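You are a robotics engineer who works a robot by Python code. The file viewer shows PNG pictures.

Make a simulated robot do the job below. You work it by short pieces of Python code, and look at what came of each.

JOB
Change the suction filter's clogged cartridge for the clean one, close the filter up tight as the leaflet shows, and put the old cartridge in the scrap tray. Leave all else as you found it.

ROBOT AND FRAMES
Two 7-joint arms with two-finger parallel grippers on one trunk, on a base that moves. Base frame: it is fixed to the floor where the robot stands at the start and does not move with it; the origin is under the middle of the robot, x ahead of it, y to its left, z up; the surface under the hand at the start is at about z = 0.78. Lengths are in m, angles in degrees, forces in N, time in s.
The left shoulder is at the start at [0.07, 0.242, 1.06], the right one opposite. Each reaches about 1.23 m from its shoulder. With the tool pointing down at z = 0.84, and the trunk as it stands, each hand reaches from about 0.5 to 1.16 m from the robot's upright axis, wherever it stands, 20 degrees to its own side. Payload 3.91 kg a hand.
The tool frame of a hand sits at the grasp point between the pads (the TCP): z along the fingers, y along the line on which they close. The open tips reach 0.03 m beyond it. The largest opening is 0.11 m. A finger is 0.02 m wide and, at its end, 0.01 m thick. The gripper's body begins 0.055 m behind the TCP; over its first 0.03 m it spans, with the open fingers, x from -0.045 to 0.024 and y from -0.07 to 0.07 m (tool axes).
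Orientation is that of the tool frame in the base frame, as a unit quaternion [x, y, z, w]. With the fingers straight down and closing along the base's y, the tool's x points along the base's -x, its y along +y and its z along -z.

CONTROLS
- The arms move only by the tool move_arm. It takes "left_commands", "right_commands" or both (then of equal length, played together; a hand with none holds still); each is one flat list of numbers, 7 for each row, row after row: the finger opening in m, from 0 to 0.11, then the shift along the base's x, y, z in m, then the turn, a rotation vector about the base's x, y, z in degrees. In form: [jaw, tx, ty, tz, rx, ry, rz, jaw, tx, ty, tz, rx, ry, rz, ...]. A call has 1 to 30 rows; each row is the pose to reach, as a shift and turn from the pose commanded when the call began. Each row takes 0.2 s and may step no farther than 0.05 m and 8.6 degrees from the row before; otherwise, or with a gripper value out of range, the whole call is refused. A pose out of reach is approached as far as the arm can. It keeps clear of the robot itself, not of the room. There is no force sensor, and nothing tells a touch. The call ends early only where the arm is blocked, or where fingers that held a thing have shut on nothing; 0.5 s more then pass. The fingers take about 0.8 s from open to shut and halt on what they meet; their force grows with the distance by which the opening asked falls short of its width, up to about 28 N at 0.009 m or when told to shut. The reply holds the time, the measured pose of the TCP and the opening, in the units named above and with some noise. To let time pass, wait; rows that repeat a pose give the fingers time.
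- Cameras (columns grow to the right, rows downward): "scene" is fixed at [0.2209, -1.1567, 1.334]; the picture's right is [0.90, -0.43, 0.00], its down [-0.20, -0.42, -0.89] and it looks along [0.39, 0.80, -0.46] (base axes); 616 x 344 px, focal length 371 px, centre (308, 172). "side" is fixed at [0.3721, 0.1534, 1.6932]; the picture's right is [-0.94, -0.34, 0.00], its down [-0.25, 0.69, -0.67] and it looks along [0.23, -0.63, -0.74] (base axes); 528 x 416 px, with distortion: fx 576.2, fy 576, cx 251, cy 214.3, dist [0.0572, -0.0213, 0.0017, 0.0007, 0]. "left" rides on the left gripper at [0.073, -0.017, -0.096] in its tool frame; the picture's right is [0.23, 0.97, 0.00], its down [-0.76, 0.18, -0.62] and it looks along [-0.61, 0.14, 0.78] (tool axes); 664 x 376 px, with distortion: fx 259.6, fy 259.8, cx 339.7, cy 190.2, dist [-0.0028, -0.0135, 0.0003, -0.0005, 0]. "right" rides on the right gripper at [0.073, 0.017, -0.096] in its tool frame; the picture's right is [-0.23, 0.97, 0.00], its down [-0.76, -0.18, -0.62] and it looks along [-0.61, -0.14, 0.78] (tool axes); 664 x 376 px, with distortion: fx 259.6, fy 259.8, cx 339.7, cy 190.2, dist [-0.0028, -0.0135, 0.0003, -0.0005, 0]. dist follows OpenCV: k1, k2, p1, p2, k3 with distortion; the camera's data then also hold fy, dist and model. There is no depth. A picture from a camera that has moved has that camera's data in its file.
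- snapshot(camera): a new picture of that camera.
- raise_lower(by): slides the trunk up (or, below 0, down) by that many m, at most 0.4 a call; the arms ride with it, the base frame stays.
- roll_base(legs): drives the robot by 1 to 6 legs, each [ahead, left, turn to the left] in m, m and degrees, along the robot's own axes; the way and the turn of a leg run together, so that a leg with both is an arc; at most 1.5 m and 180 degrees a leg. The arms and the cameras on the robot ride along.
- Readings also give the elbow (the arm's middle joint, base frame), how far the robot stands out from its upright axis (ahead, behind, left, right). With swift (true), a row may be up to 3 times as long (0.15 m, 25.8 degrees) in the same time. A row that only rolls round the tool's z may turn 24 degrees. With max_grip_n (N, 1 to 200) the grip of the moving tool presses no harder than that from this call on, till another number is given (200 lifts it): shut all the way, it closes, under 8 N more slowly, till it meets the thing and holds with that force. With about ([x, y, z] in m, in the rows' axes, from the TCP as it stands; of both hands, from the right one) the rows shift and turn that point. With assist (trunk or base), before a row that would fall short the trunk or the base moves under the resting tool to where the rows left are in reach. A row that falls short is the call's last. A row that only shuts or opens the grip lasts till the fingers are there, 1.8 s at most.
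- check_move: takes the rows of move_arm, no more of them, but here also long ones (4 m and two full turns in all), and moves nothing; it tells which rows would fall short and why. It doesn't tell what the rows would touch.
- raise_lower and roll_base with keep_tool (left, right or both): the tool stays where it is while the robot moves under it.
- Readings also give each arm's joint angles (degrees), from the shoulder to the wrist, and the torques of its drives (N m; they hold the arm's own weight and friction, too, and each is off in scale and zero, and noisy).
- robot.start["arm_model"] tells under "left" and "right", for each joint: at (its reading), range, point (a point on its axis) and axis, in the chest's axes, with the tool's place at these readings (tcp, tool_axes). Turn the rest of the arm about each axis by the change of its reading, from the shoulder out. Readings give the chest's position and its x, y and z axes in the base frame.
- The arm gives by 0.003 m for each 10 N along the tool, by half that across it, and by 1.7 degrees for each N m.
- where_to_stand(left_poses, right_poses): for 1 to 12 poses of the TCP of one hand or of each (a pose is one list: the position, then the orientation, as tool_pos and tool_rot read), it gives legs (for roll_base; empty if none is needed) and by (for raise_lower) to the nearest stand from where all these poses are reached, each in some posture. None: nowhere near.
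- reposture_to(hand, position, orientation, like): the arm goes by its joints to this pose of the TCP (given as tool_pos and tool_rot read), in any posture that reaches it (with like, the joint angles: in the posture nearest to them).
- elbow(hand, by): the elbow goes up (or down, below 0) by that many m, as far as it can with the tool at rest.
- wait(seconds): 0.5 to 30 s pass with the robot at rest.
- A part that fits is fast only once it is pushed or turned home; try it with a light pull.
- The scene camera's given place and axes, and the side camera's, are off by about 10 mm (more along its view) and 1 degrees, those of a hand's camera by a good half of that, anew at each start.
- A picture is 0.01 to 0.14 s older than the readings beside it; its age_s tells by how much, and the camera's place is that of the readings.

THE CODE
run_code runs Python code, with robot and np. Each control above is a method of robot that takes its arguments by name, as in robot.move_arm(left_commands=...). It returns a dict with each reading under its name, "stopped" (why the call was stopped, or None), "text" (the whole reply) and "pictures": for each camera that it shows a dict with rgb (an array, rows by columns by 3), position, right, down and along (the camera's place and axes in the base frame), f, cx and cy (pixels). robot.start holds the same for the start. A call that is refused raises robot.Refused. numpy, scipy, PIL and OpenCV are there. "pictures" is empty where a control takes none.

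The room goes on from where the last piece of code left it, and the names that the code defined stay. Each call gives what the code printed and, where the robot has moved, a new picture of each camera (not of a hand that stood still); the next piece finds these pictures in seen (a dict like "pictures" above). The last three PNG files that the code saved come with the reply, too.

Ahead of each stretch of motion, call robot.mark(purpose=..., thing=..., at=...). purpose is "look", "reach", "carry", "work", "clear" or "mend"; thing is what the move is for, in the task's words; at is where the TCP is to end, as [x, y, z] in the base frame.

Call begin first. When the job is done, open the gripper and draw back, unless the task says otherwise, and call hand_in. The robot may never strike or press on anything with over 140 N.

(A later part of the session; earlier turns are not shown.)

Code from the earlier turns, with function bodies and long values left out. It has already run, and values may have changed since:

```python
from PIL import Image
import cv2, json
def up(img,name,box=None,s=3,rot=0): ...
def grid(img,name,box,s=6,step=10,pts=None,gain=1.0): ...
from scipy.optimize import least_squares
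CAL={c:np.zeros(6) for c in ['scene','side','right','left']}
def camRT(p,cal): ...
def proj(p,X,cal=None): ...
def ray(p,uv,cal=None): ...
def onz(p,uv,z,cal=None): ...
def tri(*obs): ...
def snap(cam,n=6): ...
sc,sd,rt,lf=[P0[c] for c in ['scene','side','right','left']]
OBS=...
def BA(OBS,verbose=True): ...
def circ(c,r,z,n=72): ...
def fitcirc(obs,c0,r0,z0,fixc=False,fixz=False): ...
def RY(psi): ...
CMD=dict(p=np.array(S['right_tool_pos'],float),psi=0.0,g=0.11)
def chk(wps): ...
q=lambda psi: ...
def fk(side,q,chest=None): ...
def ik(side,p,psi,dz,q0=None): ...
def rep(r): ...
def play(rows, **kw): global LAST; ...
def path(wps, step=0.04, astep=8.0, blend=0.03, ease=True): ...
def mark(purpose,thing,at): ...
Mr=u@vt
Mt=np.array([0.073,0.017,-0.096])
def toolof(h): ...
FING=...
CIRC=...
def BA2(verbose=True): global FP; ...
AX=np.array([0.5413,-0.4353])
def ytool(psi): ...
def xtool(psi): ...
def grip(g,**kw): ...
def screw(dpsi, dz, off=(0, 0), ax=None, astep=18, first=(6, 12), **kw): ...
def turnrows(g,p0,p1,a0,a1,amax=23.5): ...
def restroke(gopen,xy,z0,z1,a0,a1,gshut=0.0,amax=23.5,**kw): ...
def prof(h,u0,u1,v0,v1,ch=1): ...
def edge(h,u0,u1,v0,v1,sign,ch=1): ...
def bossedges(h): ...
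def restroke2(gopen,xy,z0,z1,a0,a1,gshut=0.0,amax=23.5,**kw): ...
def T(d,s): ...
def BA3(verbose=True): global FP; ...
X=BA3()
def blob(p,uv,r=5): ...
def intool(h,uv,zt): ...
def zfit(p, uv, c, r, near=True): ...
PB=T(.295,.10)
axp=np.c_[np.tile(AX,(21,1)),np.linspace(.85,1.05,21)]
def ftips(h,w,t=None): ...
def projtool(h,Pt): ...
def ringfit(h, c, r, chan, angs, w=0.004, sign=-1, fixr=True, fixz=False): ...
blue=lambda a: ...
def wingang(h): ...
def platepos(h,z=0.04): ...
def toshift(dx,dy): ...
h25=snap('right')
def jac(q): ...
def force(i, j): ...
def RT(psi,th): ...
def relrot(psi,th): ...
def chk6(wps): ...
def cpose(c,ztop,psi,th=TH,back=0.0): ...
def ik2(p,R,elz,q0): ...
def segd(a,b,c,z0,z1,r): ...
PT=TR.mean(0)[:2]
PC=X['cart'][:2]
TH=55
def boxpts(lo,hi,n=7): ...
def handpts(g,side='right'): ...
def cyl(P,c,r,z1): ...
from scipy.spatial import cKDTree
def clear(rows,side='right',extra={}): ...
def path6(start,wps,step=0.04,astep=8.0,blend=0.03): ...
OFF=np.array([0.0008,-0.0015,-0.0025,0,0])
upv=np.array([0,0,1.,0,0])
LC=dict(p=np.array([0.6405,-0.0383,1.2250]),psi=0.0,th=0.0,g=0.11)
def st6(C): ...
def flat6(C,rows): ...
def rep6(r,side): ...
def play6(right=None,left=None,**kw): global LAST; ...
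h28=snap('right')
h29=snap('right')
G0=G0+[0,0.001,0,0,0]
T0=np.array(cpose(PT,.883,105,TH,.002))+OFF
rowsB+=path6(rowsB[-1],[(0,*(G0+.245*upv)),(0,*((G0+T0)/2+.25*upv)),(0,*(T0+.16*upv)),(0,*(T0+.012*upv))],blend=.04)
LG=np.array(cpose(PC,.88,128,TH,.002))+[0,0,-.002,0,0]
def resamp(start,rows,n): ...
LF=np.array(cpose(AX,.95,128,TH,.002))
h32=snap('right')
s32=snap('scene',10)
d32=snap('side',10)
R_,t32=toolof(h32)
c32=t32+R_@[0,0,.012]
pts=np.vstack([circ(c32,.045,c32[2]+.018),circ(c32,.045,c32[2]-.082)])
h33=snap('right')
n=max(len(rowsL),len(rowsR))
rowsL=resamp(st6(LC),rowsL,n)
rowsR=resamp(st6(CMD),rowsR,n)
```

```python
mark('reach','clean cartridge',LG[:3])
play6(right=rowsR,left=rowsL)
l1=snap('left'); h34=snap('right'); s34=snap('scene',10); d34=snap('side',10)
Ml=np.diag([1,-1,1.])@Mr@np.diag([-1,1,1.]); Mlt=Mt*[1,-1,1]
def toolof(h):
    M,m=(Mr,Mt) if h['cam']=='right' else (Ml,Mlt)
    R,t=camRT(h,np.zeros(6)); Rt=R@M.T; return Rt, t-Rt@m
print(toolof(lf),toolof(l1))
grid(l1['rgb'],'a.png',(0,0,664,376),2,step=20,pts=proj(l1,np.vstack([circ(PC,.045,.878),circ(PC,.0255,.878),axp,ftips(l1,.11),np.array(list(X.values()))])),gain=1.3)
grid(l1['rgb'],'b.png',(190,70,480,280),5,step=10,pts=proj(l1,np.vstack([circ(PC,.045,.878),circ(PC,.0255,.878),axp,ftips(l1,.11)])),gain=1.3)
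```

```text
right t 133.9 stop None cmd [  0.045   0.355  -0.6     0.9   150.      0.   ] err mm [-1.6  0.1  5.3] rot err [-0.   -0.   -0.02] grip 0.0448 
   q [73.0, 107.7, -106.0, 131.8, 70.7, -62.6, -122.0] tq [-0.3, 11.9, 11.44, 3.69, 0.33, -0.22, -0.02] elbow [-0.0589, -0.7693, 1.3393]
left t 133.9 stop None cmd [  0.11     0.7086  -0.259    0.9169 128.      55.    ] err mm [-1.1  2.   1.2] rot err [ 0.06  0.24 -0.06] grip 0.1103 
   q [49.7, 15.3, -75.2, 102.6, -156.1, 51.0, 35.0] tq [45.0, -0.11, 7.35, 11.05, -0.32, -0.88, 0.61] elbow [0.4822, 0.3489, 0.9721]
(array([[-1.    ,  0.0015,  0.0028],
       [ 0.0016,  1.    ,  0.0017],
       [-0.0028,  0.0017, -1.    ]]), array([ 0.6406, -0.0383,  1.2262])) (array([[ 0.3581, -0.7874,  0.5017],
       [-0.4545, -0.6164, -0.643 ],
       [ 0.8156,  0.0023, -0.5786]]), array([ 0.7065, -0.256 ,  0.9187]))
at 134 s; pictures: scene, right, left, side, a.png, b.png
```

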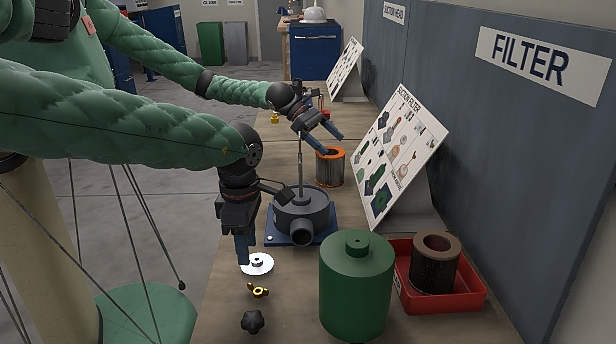

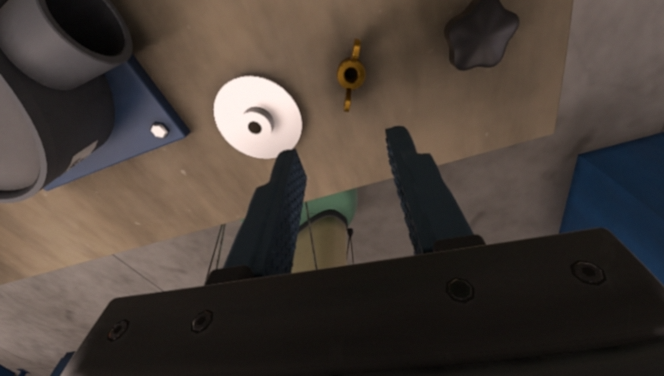

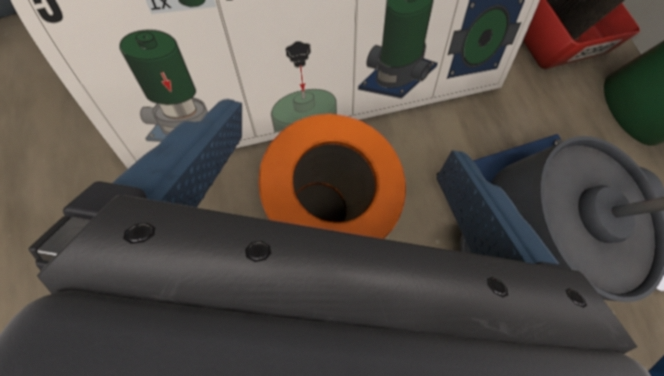

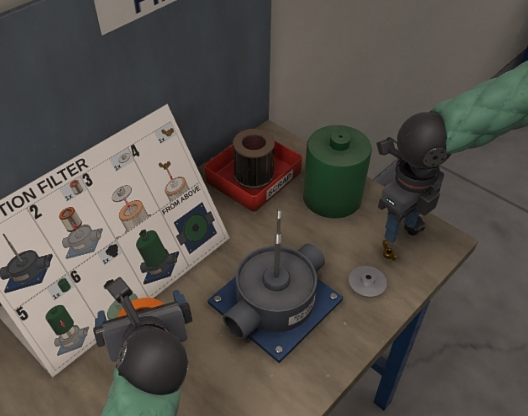

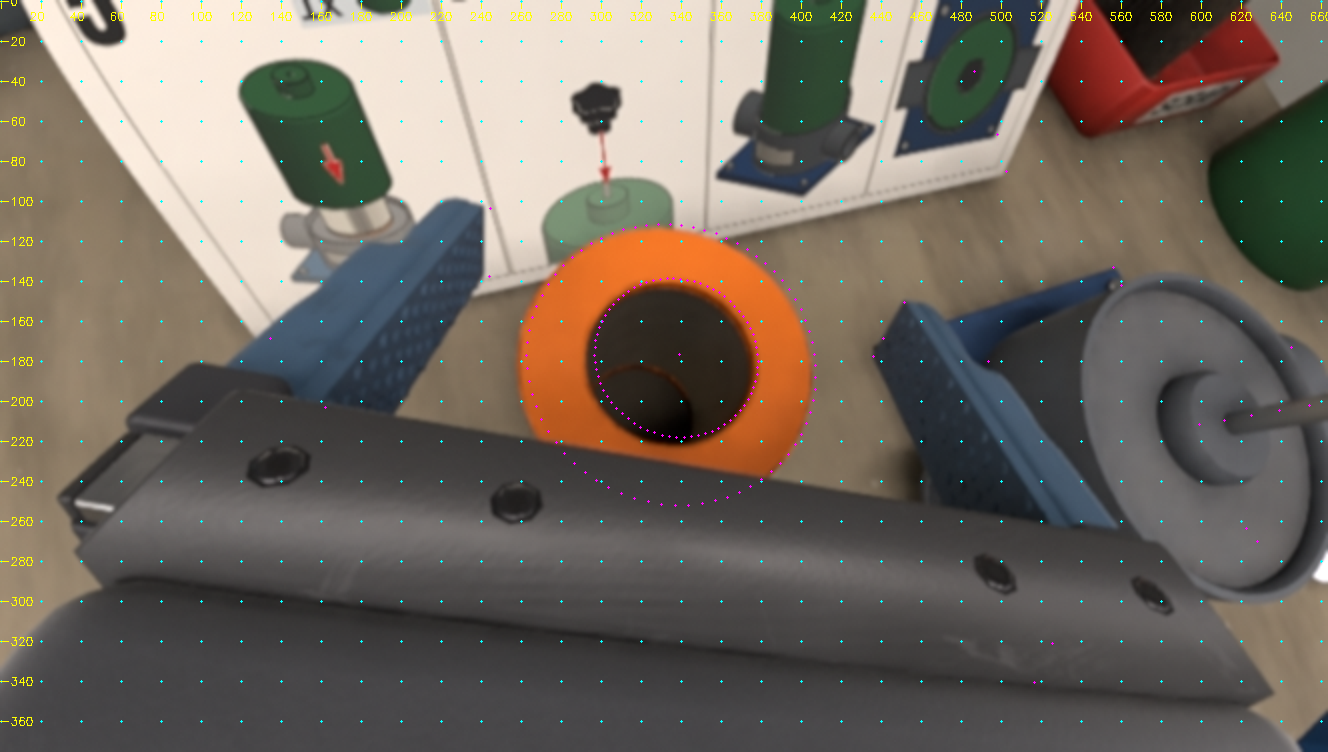

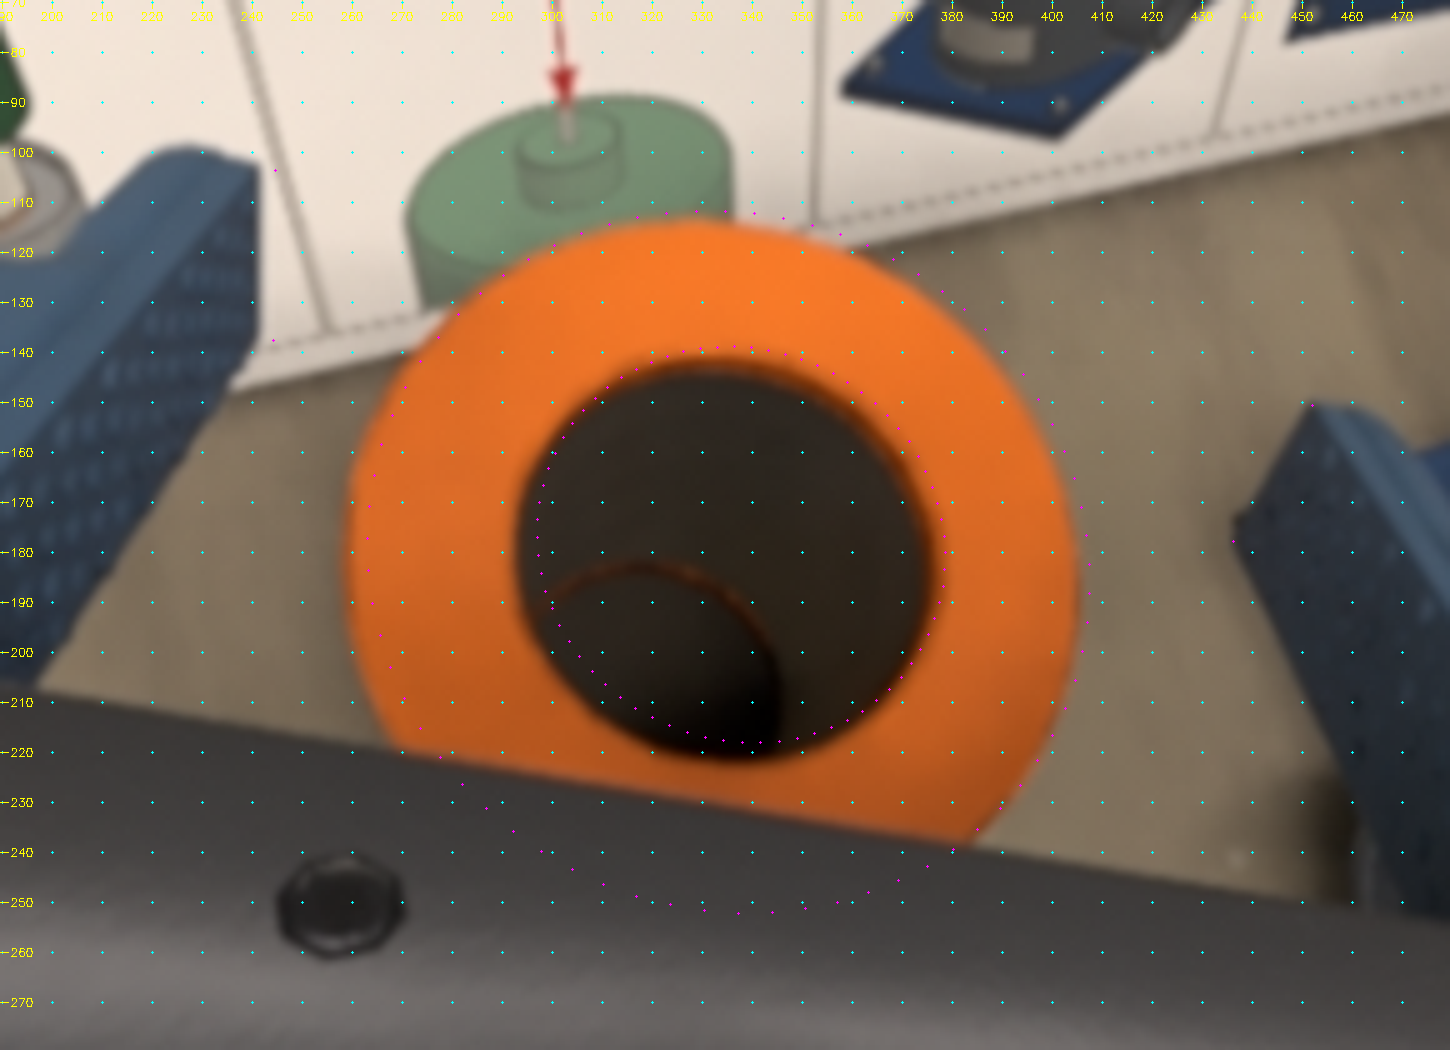

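```python
def calone(cam,obs):
    def res(c):
        r=[]
        for p,x,uv,s in obs: r+=list((proj(p,x,c)[0]-uv)/s)
        return np.r_[r,c[:3]/.005,c[3:]/.008]
    s=least_squares(res,CAL[cam],x_scale=.01); print((s.x[:3]*1000).round(1),np.degrees(s.x[3:]).round(2),s.fun.round(1)); return s.x
OBS['cart'].append((l1,(335.6,180.3))); OBS['cart'].append((h29,(266.3,29)))
OBS['FA'].append((l1,(484.8,36.5))); OBS['FA'].append((h29,(484.8,68.8)))
OBS['LBR'].append((l1,(501,87.5)))
FING+=[(l1,l1,.1103,1,-1,(241.6,102.6)),(l1,l1,.1103,-1,-1,(241.5,137)),(l1,l1,.1103,1,1,(451.8,149.8))]
CIRC['cart']=[[*PC,.045,.878],[(sd,[(114.7,324),(170.7,317),(147,297),(138,345)]),(lf,[(159.8,44),(221.3,66),(181,22.7),(200,85.6)]),(rt,[(603.6,75),(586,59),(558,117.7),(541.3,101)]),(l1,[(258.2,180),(405.5,188),(328,112.8),(280,131.5),(380,132),(268,218),(390,231)])]]
X=BA3(); PC=CIRC['cart'][0][:2]
src=np.float32(proj(d34,np.array([X['LBL']+X['LTR']-X['LBR'],X['LTR'],X['LBR'],X['LBL']])))
H=cv2.getPerspectiveTransform(src,np.float32([[0,0],[1260,0],[1260,891],[0,891]]))
Image.fromarray(np.clip(cv2.warpPerspective(d34['rgb'].astype(np.float32),H,(1260,891),flags=cv2.INTER_CUBIC)*1.35,0,255).astype(np.uint8)).save('a.png')
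```

```text
circ bowl [ 0.5411 -0.4353  0.0638  0.9966]
circ bosstop [ 0.541  -0.4357  0.0194  1.0176]
circ cart [ 0.715  -0.2655  0.0454  0.8771]
scene [ 3.1 -2.9 -2.6] [ 0.16 -0.69  0.62]
side [-1.9  2.2  1.9] [ 0.11 -0.06  0.33]
right [-1.3 -1.3  9. ] [ 0.22 -0.33  0.27]
left [-4.   4.   6.5] [-0.07 -0.24 -0.52]
FP [0.0095 0.0307 0.0006 0.0006] cost 33.21559796260828
LBR [ 0.6754 -0.549   0.7841]
LTR [ 0.8141 -0.6114  1.0436]
LBL [ 0.8479 -0.1654  0.7829]
FA [ 0.7296 -0.508   0.8398]
cart [ 0.7146 -0.2655  0.8765]
bA [ 0.4397 -0.4733  0.7956]
bB [ 0.5788 -0.5358  0.7955]
cA [ 0.4224 -0.4803  0.789 ]
cB [ 0.5858 -0.5523  0.7876]
cC [ 0.6585 -0.3892  0.7888]
cD [ 0.4949 -0.3165  0.7894]
knob [ 0.5413 -0.435   1.0481]
bD [ 0.5017 -0.335   0.7949]
T1 [ 0.1987 -0.7142  0.7788]
T2 [ 0.7254 -0.9501  0.7792]
FA1 [ 0.6971 -0.5348  0.8071]
FA2 [ 0.7613 -0.4823  0.871 ]
FA3 [ 0.7308 -0.5498  0.871 ]
at 134 s; pictures: a.png
```

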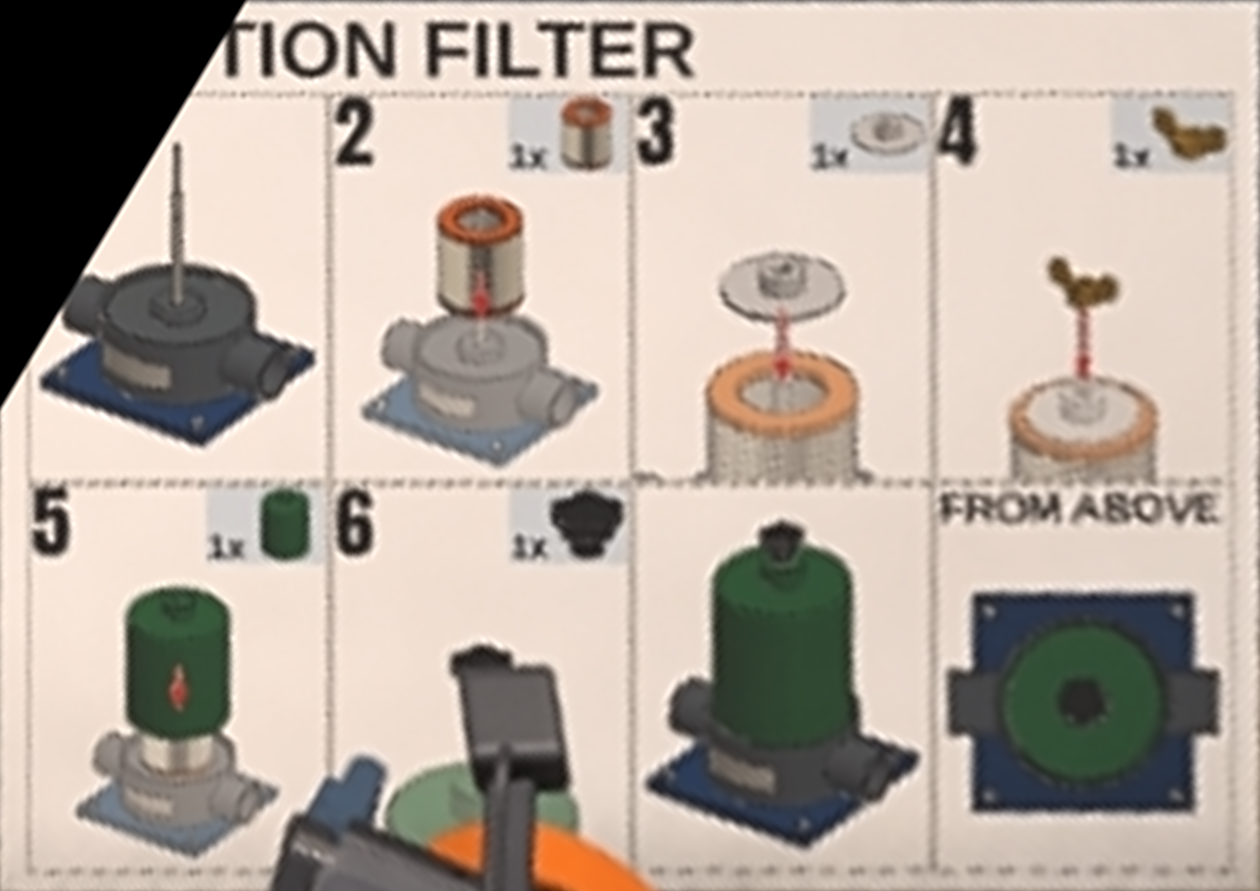

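```python
LOFF=np.array([.0013,-.002,-.0015,0,0])
LG=np.array(cpose(PC,.877,128,TH,.002))+LOFF
play6(left=[np.r_[.11,LG+d*upv] for d in (.033,.012,0)]+[np.r_[0,LG]],max_grip_n=22)
l2=snap('left'); R2,t2=toolof(l2); print(t2)
grid(l2['rgb'],'a.png',(150,30,520,290),4,step=20,pts=proj(l2,np.vstack([circ(PC,.045,.877),circ(PC,.0255,.877),circ(PC,.0255,.782)])),gain=1.5)
```

```text
left t 136.0 stop None cmd [  0.       0.7103  -0.2597   0.8644 128.      55.    ] err mm [0.  1.2 2.6] rot err [ 0.22 -0.01 -0.07] grip 0.0898 
   q [47.2, 15.0, -76.5, 98.9, -158.8, 46.9, 34.5] tq [42.29, 0.49, 6.18, 11.11, -0.37, -0.89, 0.65] elbow [0.4649, 0.3477, 0.9548]
[ 0.7103 -0.2583  0.8665]
at 136 s; pictures: scene, left, side, a.png
```

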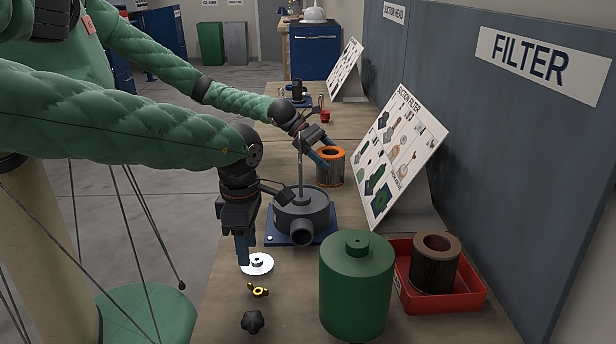

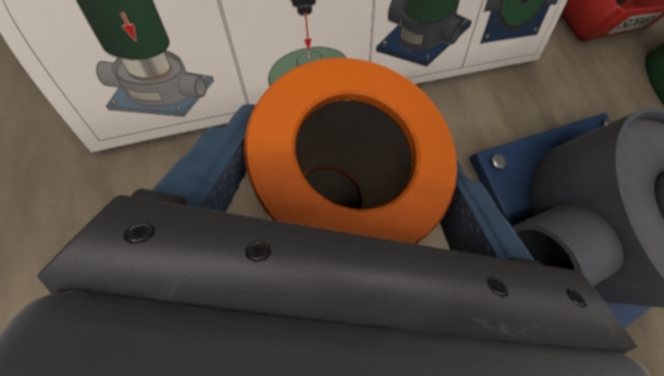

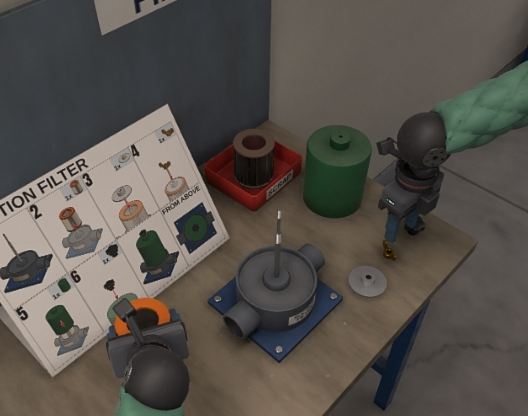

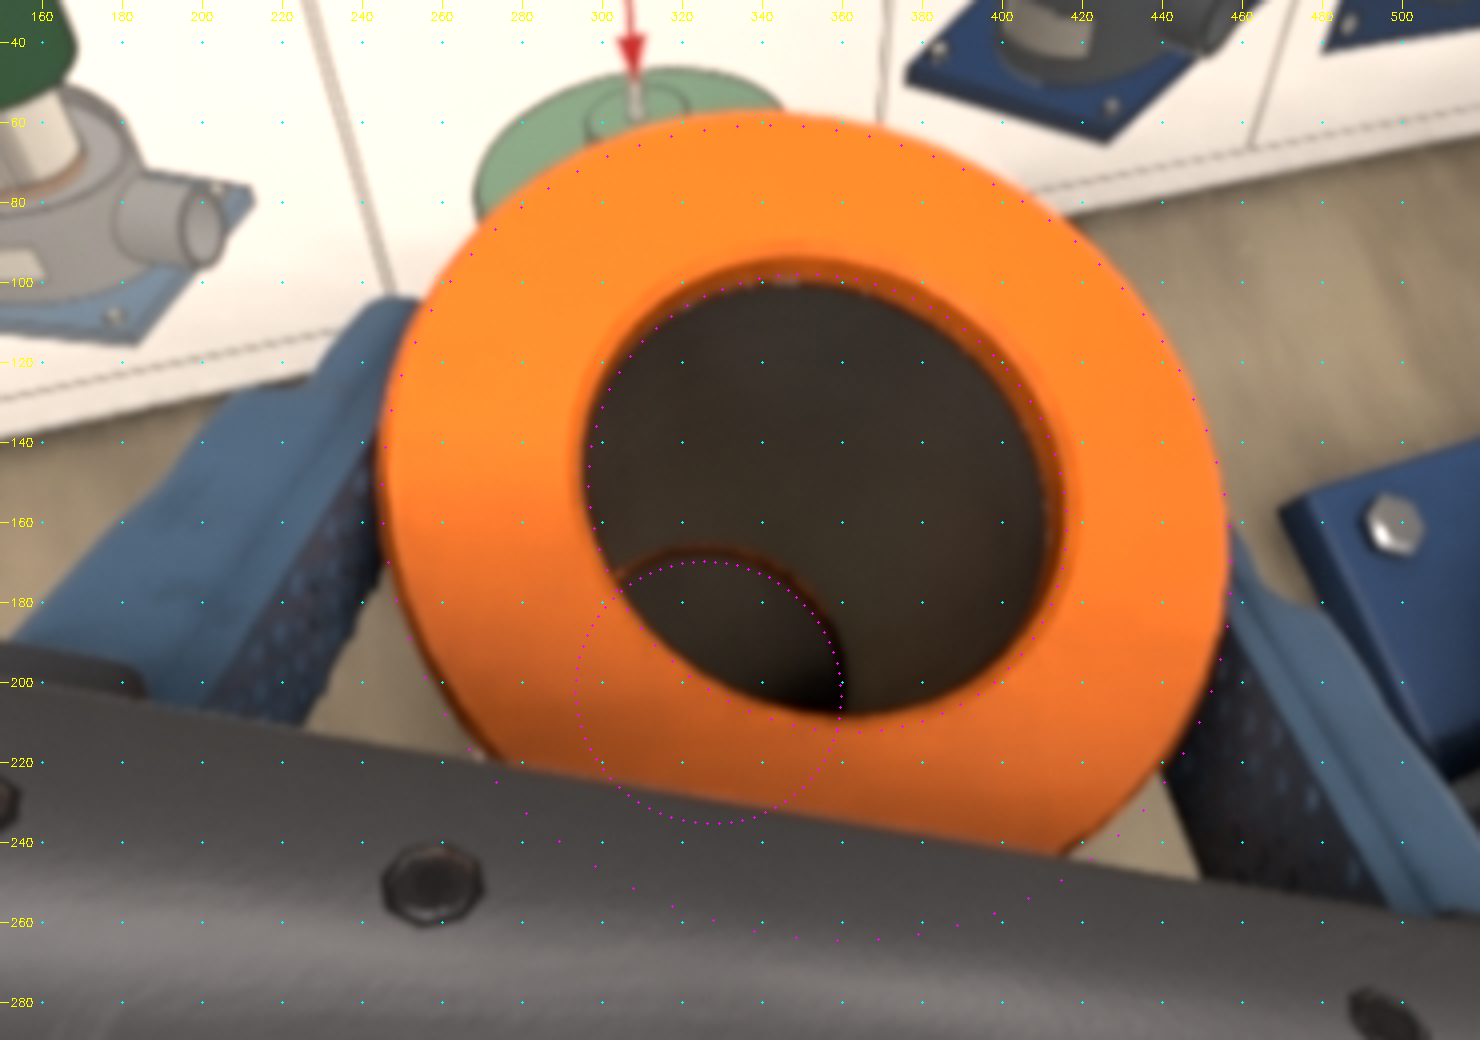

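```python
LF=LG+[*(AX-PC),0.071,0,0]
mark('carry','clean cartridge: onto the filter base',LF[:3])
rows=path6(st6(LC),[(0,*(LG+.17*upv)),(0,*((LG*.6+LF*.4)*[1,1,0,1,1]+1.18*upv)),(0,*(LF*[1,1,0,1,1]+1.185*upv)),(0,*(LF+.018*upv))],step=.035,blend=.045)
clear(rows,'left'); print(len(rows))
play6(left=rows)
l3=snap('left',10); s35=snap('scene',10); d35=snap('side',10); R3,t3=toolof(l3); print(t3)
grid(l3['rgb'],'a.png',(280,80,430,220),8,step=10,pts=proj(l3,np.vstack([axp,circ(AX,.0248,.862)])),gain=3.2)
grid(s35['rgb'],'b.png',(265,135,335,225),12,step=5,pts=proj(sc,np.vstack([circ(AX,.045,.868),circ(AX,.045,.966)])),gain=1.5)
grid(d35['rgb'],'c.png',(230,205,325,320),9,step=5,pts=proj(sd,np.vstack([circ(AX,.045,.868),circ(AX,.045,.966)])),gain=1.5)
```

```text
{('body', 'rod'): 0.027, ('cam', 'rod'): 0.038, ('fing', 'rod'): -0.002}
21
left t 140.8 stop None cmd [  0.       0.5365  -0.4296   0.9534 128.      55.    ] err mm [0.1 0.8 1.6] rot err [ 0.04  0.08 -0.17] grip 0.0898 
   q [70.4, -2.9, -101.3, 104.7, -164.3, 61.7, 74.6] tq [43.76, -2.83, 11.01, 6.95, -1.02, -0.49, 0.57] elbow [0.5742, 0.1783, 1.1227]
[ 0.5369 -0.4277  0.9551]
at 141 s; pictures: scene, left, side, a.png, b.png, c.png
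```

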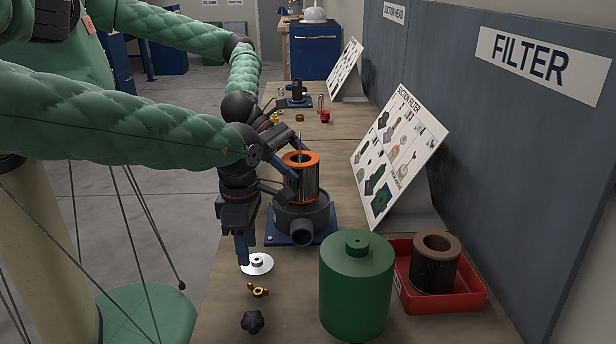

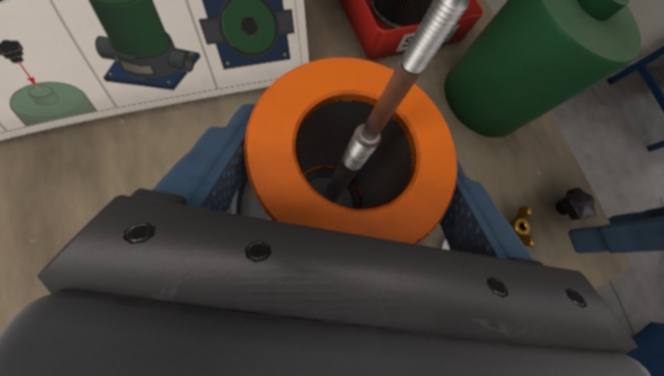

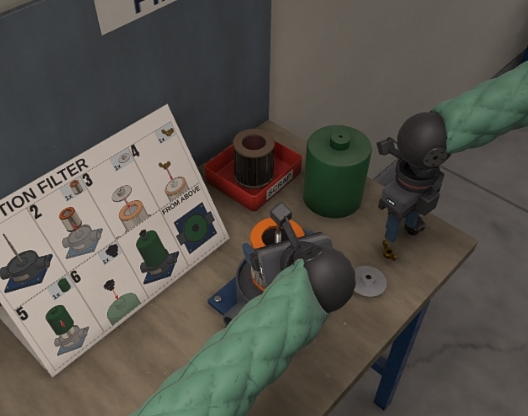

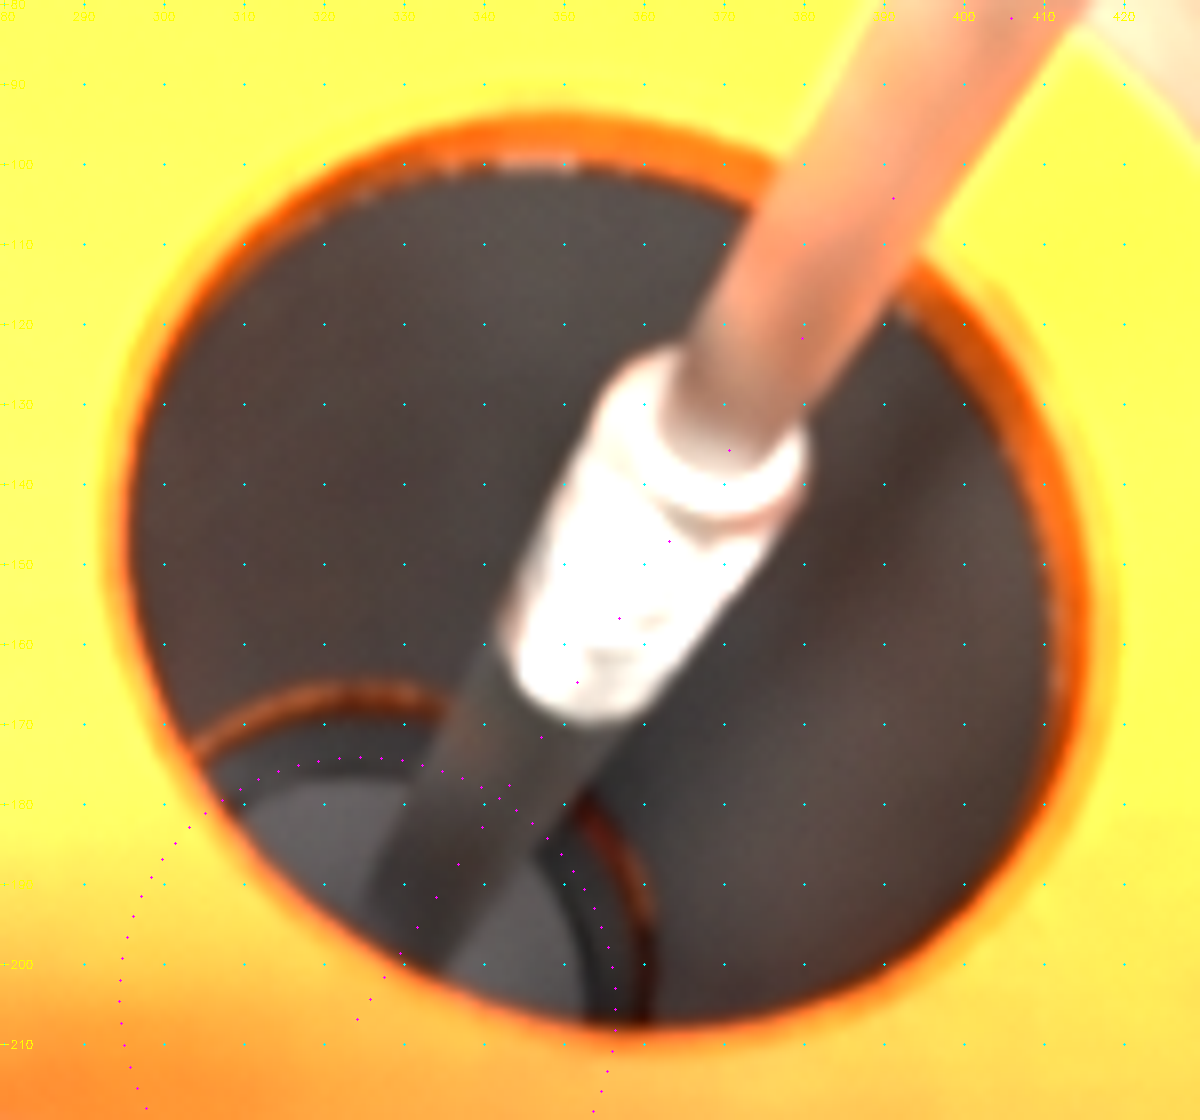

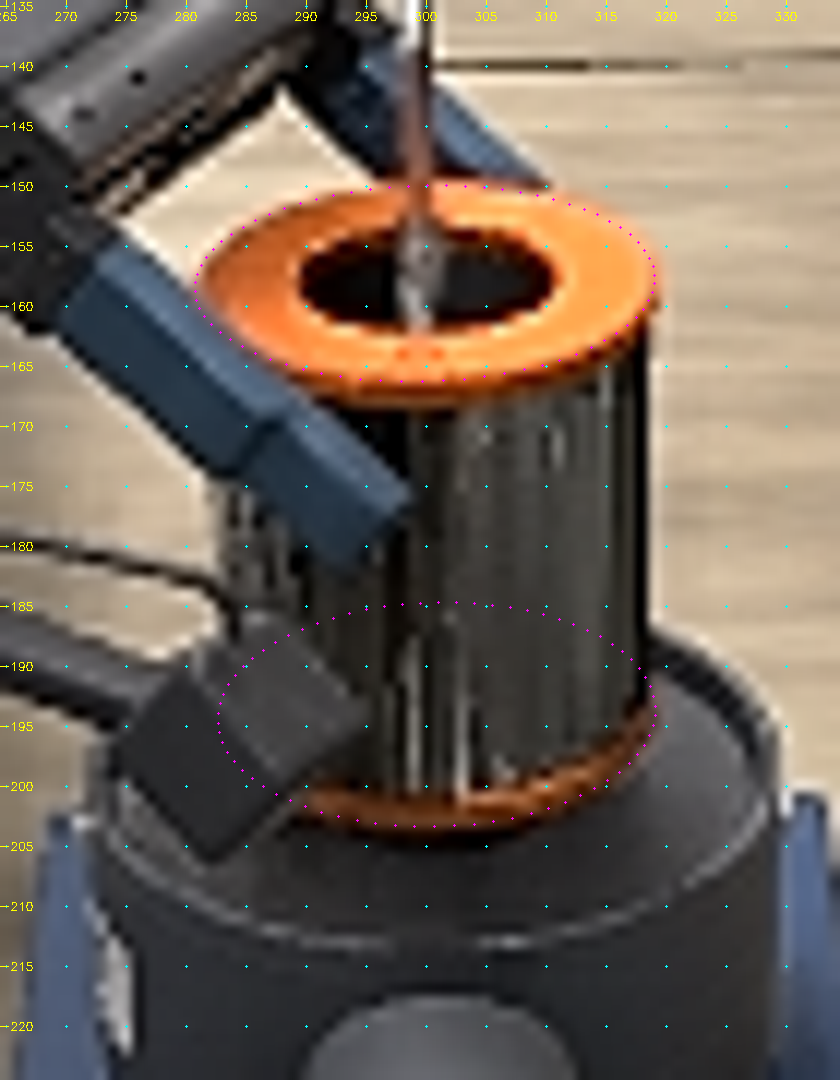

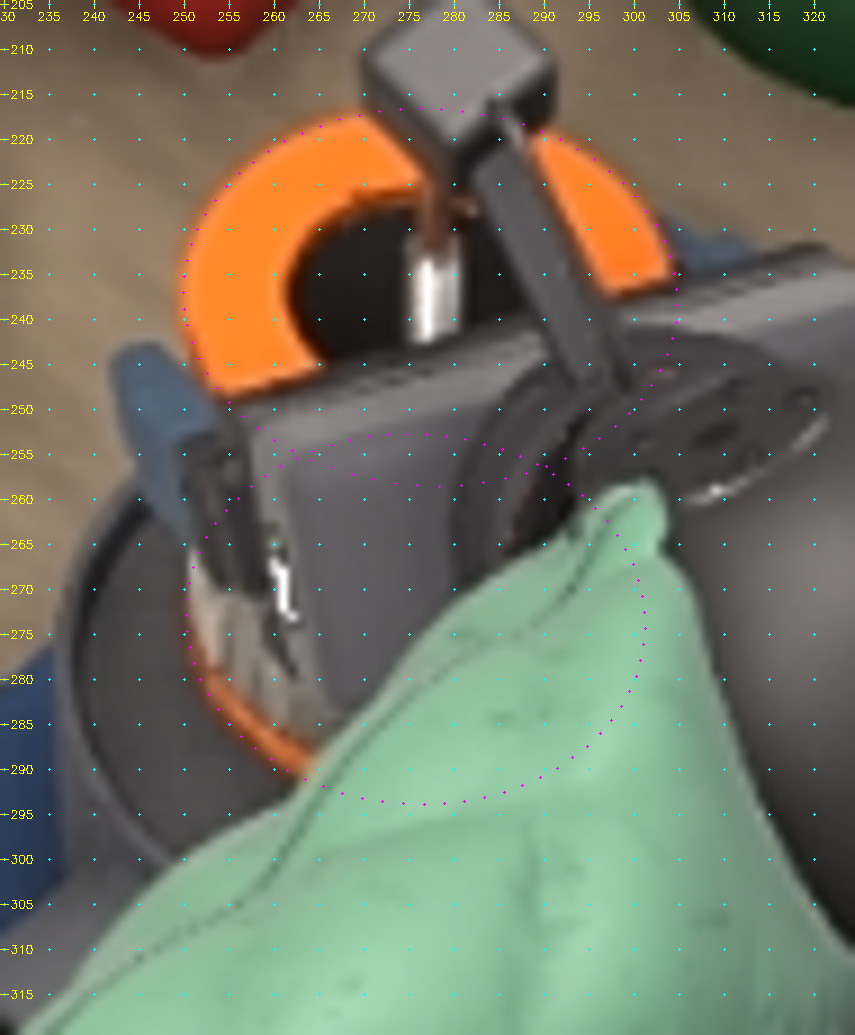

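```python
top=fitcirc([(l3,[(295.2,146),(415.8,157),(349,93.6),(360,208),(310,110.5),(310,186),(400,194.5),(400,117)])],AX,.0255,.965,fixz=True); print(top)
bot=fitcirc([(l3,[(306,175),(324,168.3),(351,182),(359.3,200),(357,190)])],AX,.0255,.867,fixz=True); print(bot)
sp=fitcirc([(l3,[(310,181),(324,176.7),(346.5,186.5),(352.7,203),(351,194)])],AX,.0255,.862,fixz=True); print(sp)
rodc=onz(l3,(367.3,134),.979); print(rodc)
dl=np.clip((AX+rodc[:2])/2-top[0][:2],-.0015,.0015); print(dl)
```

```text
(array([ 0.5432, -0.436 ,  0.026 ,  0.965 ]), array([ 0. ,  0. ,  0.1, -0.3, -0.3,  0.4,  0.1,  0. ]))
(array([ 0.5426, -0.4359,  0.0263,  0.867 ]), array([-0.2,  0.5, -0.6,  0.1,  0.3]))
(array([ 0.5421, -0.4361,  0.0217,  0.862 ]), array([ 0.1, -0.1,  0.1, -0.1,  0.1]))
[ 0.5428 -0.4354  0.979 ]
[-0.0012  0.0007]
at 141 s; pictures: none, as the robot has not moved
```

```python
LF=LF+[-.0007,.0003,0,0,0]
play6(left=[np.r_[0,LF+d*upv] for d in (.013,.007,.002,-.0015)])
l4=snap('left'); s36=snap('scene',10); print(toolof(l4)[1])
grid(l4['rgb'],'a.png',(280,80,430,220),6,step=10,gain=3.2)
grid(s36['rgb'],'b.png',(265,135,335,225),12,step=5,gain=1.5)
```

```text
left t 142.0 stop None cmd [  0.       0.5358  -0.4293   0.9339 128.      55.    ] err mm [-1.7  1.5  3.7] rot err [ 0.22 -0.01 -0.07] grip 0.0898 
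   q [79.2, -5.8, -110.5, 103.8, -164.4, 58.1, 87.5] tq [42.68, 0.47, 8.47, 4.14, -0.12, -0.29, 0.57] elbow [0.5931, 0.1535, 1.197]
[ 0.5345 -0.4281  0.9384]
at 142 s; pictures: scene, left, side, a.png, b.png
```

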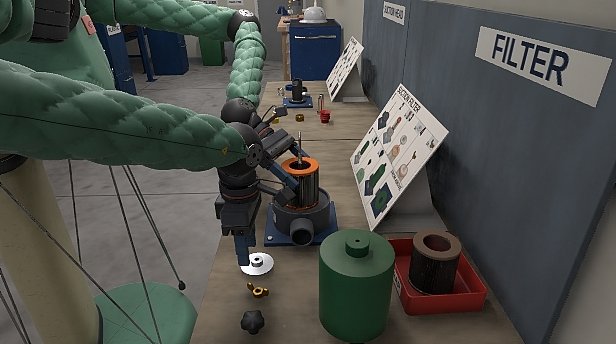

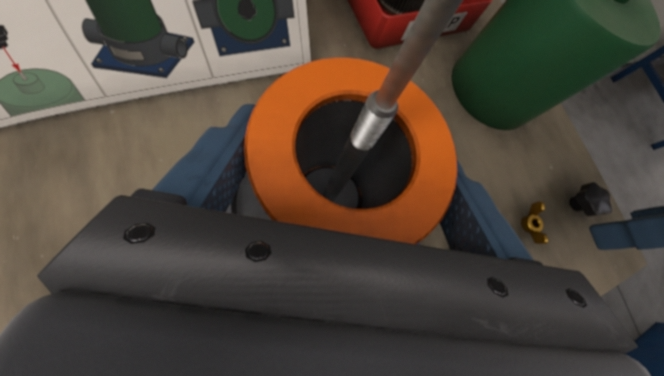

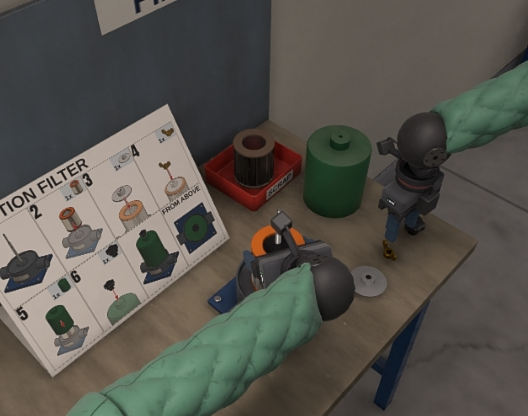

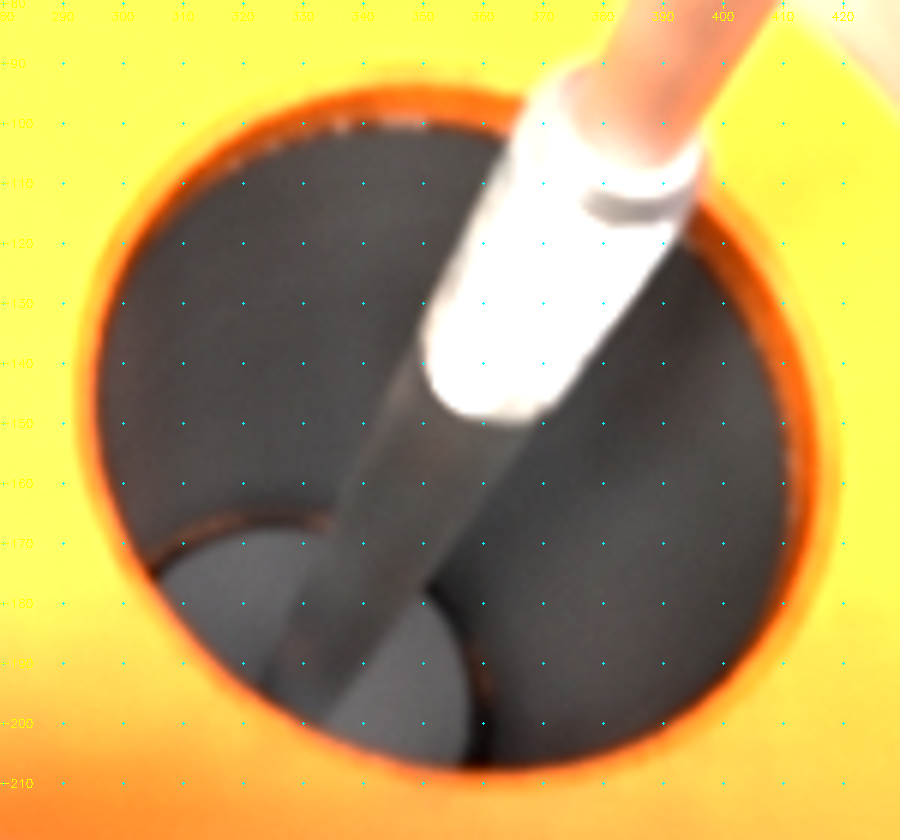

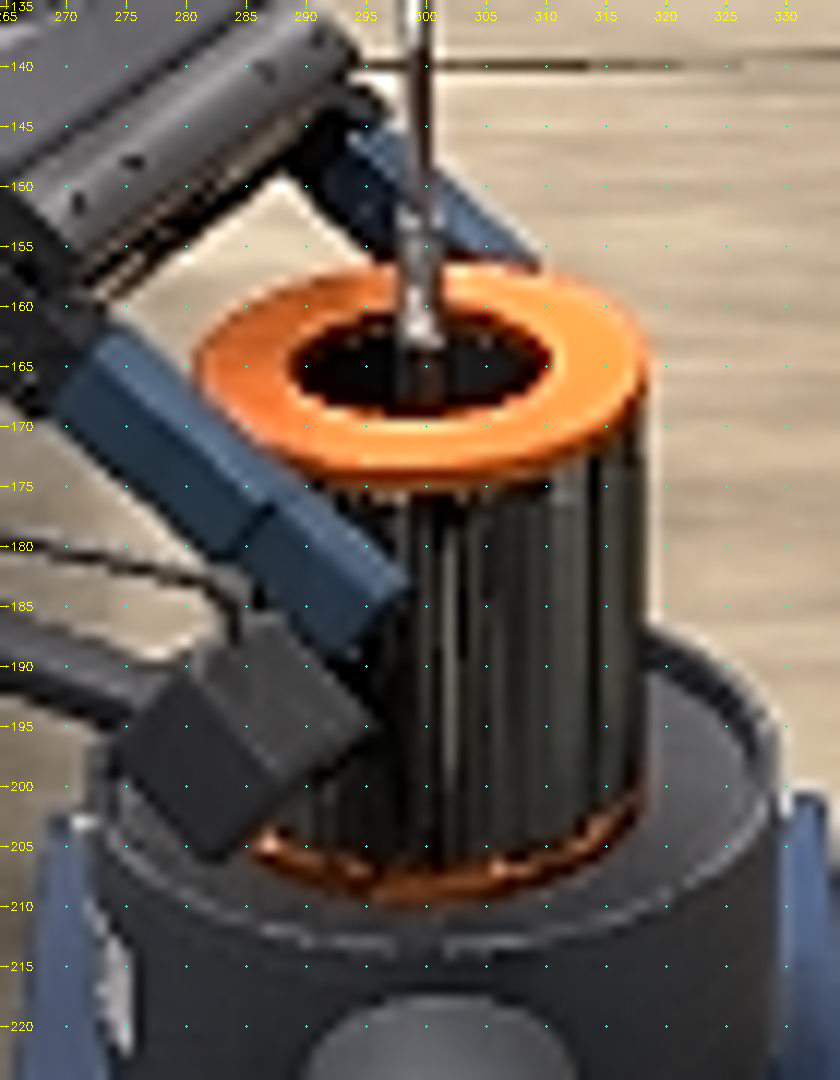

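```python
mark('clear','clean cartridge',(0.60,-0.10,1.10))
play6(left=[np.r_[.11,LF-.0015*upv]],max_grip_n=200)
rowsL=path6(st6(LC),[(.11,*(LF+[-.055,.07,.05,0,0])),(.11,.52,-.24,1.06,128,55),(.11,.60,-.10,1.10,128,55)],step=.035,blend=.04)
clear(rowsL,'left',extra=dict(cart=(AX,.045,.95)))
PPg=np.array([.3875+.0004,-.5348-.0010,.8185])
rowsR=path6(st6(CMD),[(.045,*(PPg+[0,-.003,.045]),150,0),(.042,*PPg,150,0)],step=.014,blend=.03)
print(len(rowsL),len(rowsR)); n=max(len(rowsL),len(rowsR)); rowsL=resamp(st6(LC),rowsL,n); rowsR=resamp(st6(CMD),rowsR,n)
def allpts(r,side): return RT(r[4],r[5]).apply(np.vstack(list(handpts(r[0],side).values())))+r[1:4]
dm=[round(cKDTree(allpts(a,'left')).query(allpts(b,'right'))[0].min(),3) for a,b in zip(rowsL,rowsR)]; print(min(dm))
ck=robot.check_move(right_commands=flat6(CMD,rowsR),left_commands=flat6(LC,rowsL))['text']; print(ck)
if min(dm)>.06 and ck.startswith('every'):
    mark('reach','end plate',PPg)
    play6(right=rowsR,left=rowsL,max_grip_n=200)
    h37=snap('right'); s37=snap('scene',10); d37=snap('side',10); print(toolof(h37)[1],platepos(h37,.034)*1000,platepos(h25,.034)*1000,platepos(h28,.034)*1000)
    grid(d37['rgb'],'b.png',(235,175,320,315),8,step=5,gain=1.5)
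    grid(s37['rgb'],'a.png',(275,95,325,180),14,step=5,gain=1.2)
```

```text
left t 142.6 stop None cmd [  0.11     0.5358  -0.4293   0.9339 128.      55.    ] err mm [-0.3  1.8  1.4] rot err [0.2  0.06 0.06] grip 0.1098 
   q [79.2, -5.8, -110.6, 103.7, -164.3, 58.0, 87.5] tq [44.72, 0.16, 10.17, 4.44, -0.75, -0.18, 0.59] elbow [0.5928, 0.1551, 1.1946]
{('body', 'rod'): 0.042, ('body', 'cart'): 0.022, ('cam', 'rod'): 0.039, ('fing', 'rod'): 0.051, ('fing', 'base'): 0.059, ('fing', 'cart'): 0.009}
13 10
0.096
every row is in reach
right t 146.3 stop None cmd [  0.042    0.3879  -0.5358   0.8185 150.       0.    ] err mm [-2.9  2.1  3.9] rot err [0.14 0.08 0.09] grip 0.0417 
   q [71.5, 94.8, -113.8, 129.1, 61.1, -57.2, -107.5] tq [9.05, 11.65, 10.54, 6.65, 0.34, -0.32, 0.03] elbow [0.0538, -0.7847, 1.2996]
left t 146.3 stop None cmd [  0.11   0.6   -0.1    1.1  128.    55.  ] err mm [-1.1 -0.2  3.5] rot err [0.2  0.06 0.06] grip 0.1098 
   q [98.7, 32.1, -111.5, 132.7, -154.1, 46.1, 80.2] tq [44.76, 3.47, 7.93, 1.49, -0.6, -0.49, 0.58] elbow [0.5419, 0.5006, 1.3653]
[ 0.3874 -0.5334  0.821 ] [ 1.9304  0.6649 34.9767 36.      0.0021] [ 1.2971  0.0709 35.5748 36.      0.0378] [ 1.3201  0.8626 34.7268 36.      0.0541]
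at 146 s; pictures: scene, right, left, side, b.png, a.png
```

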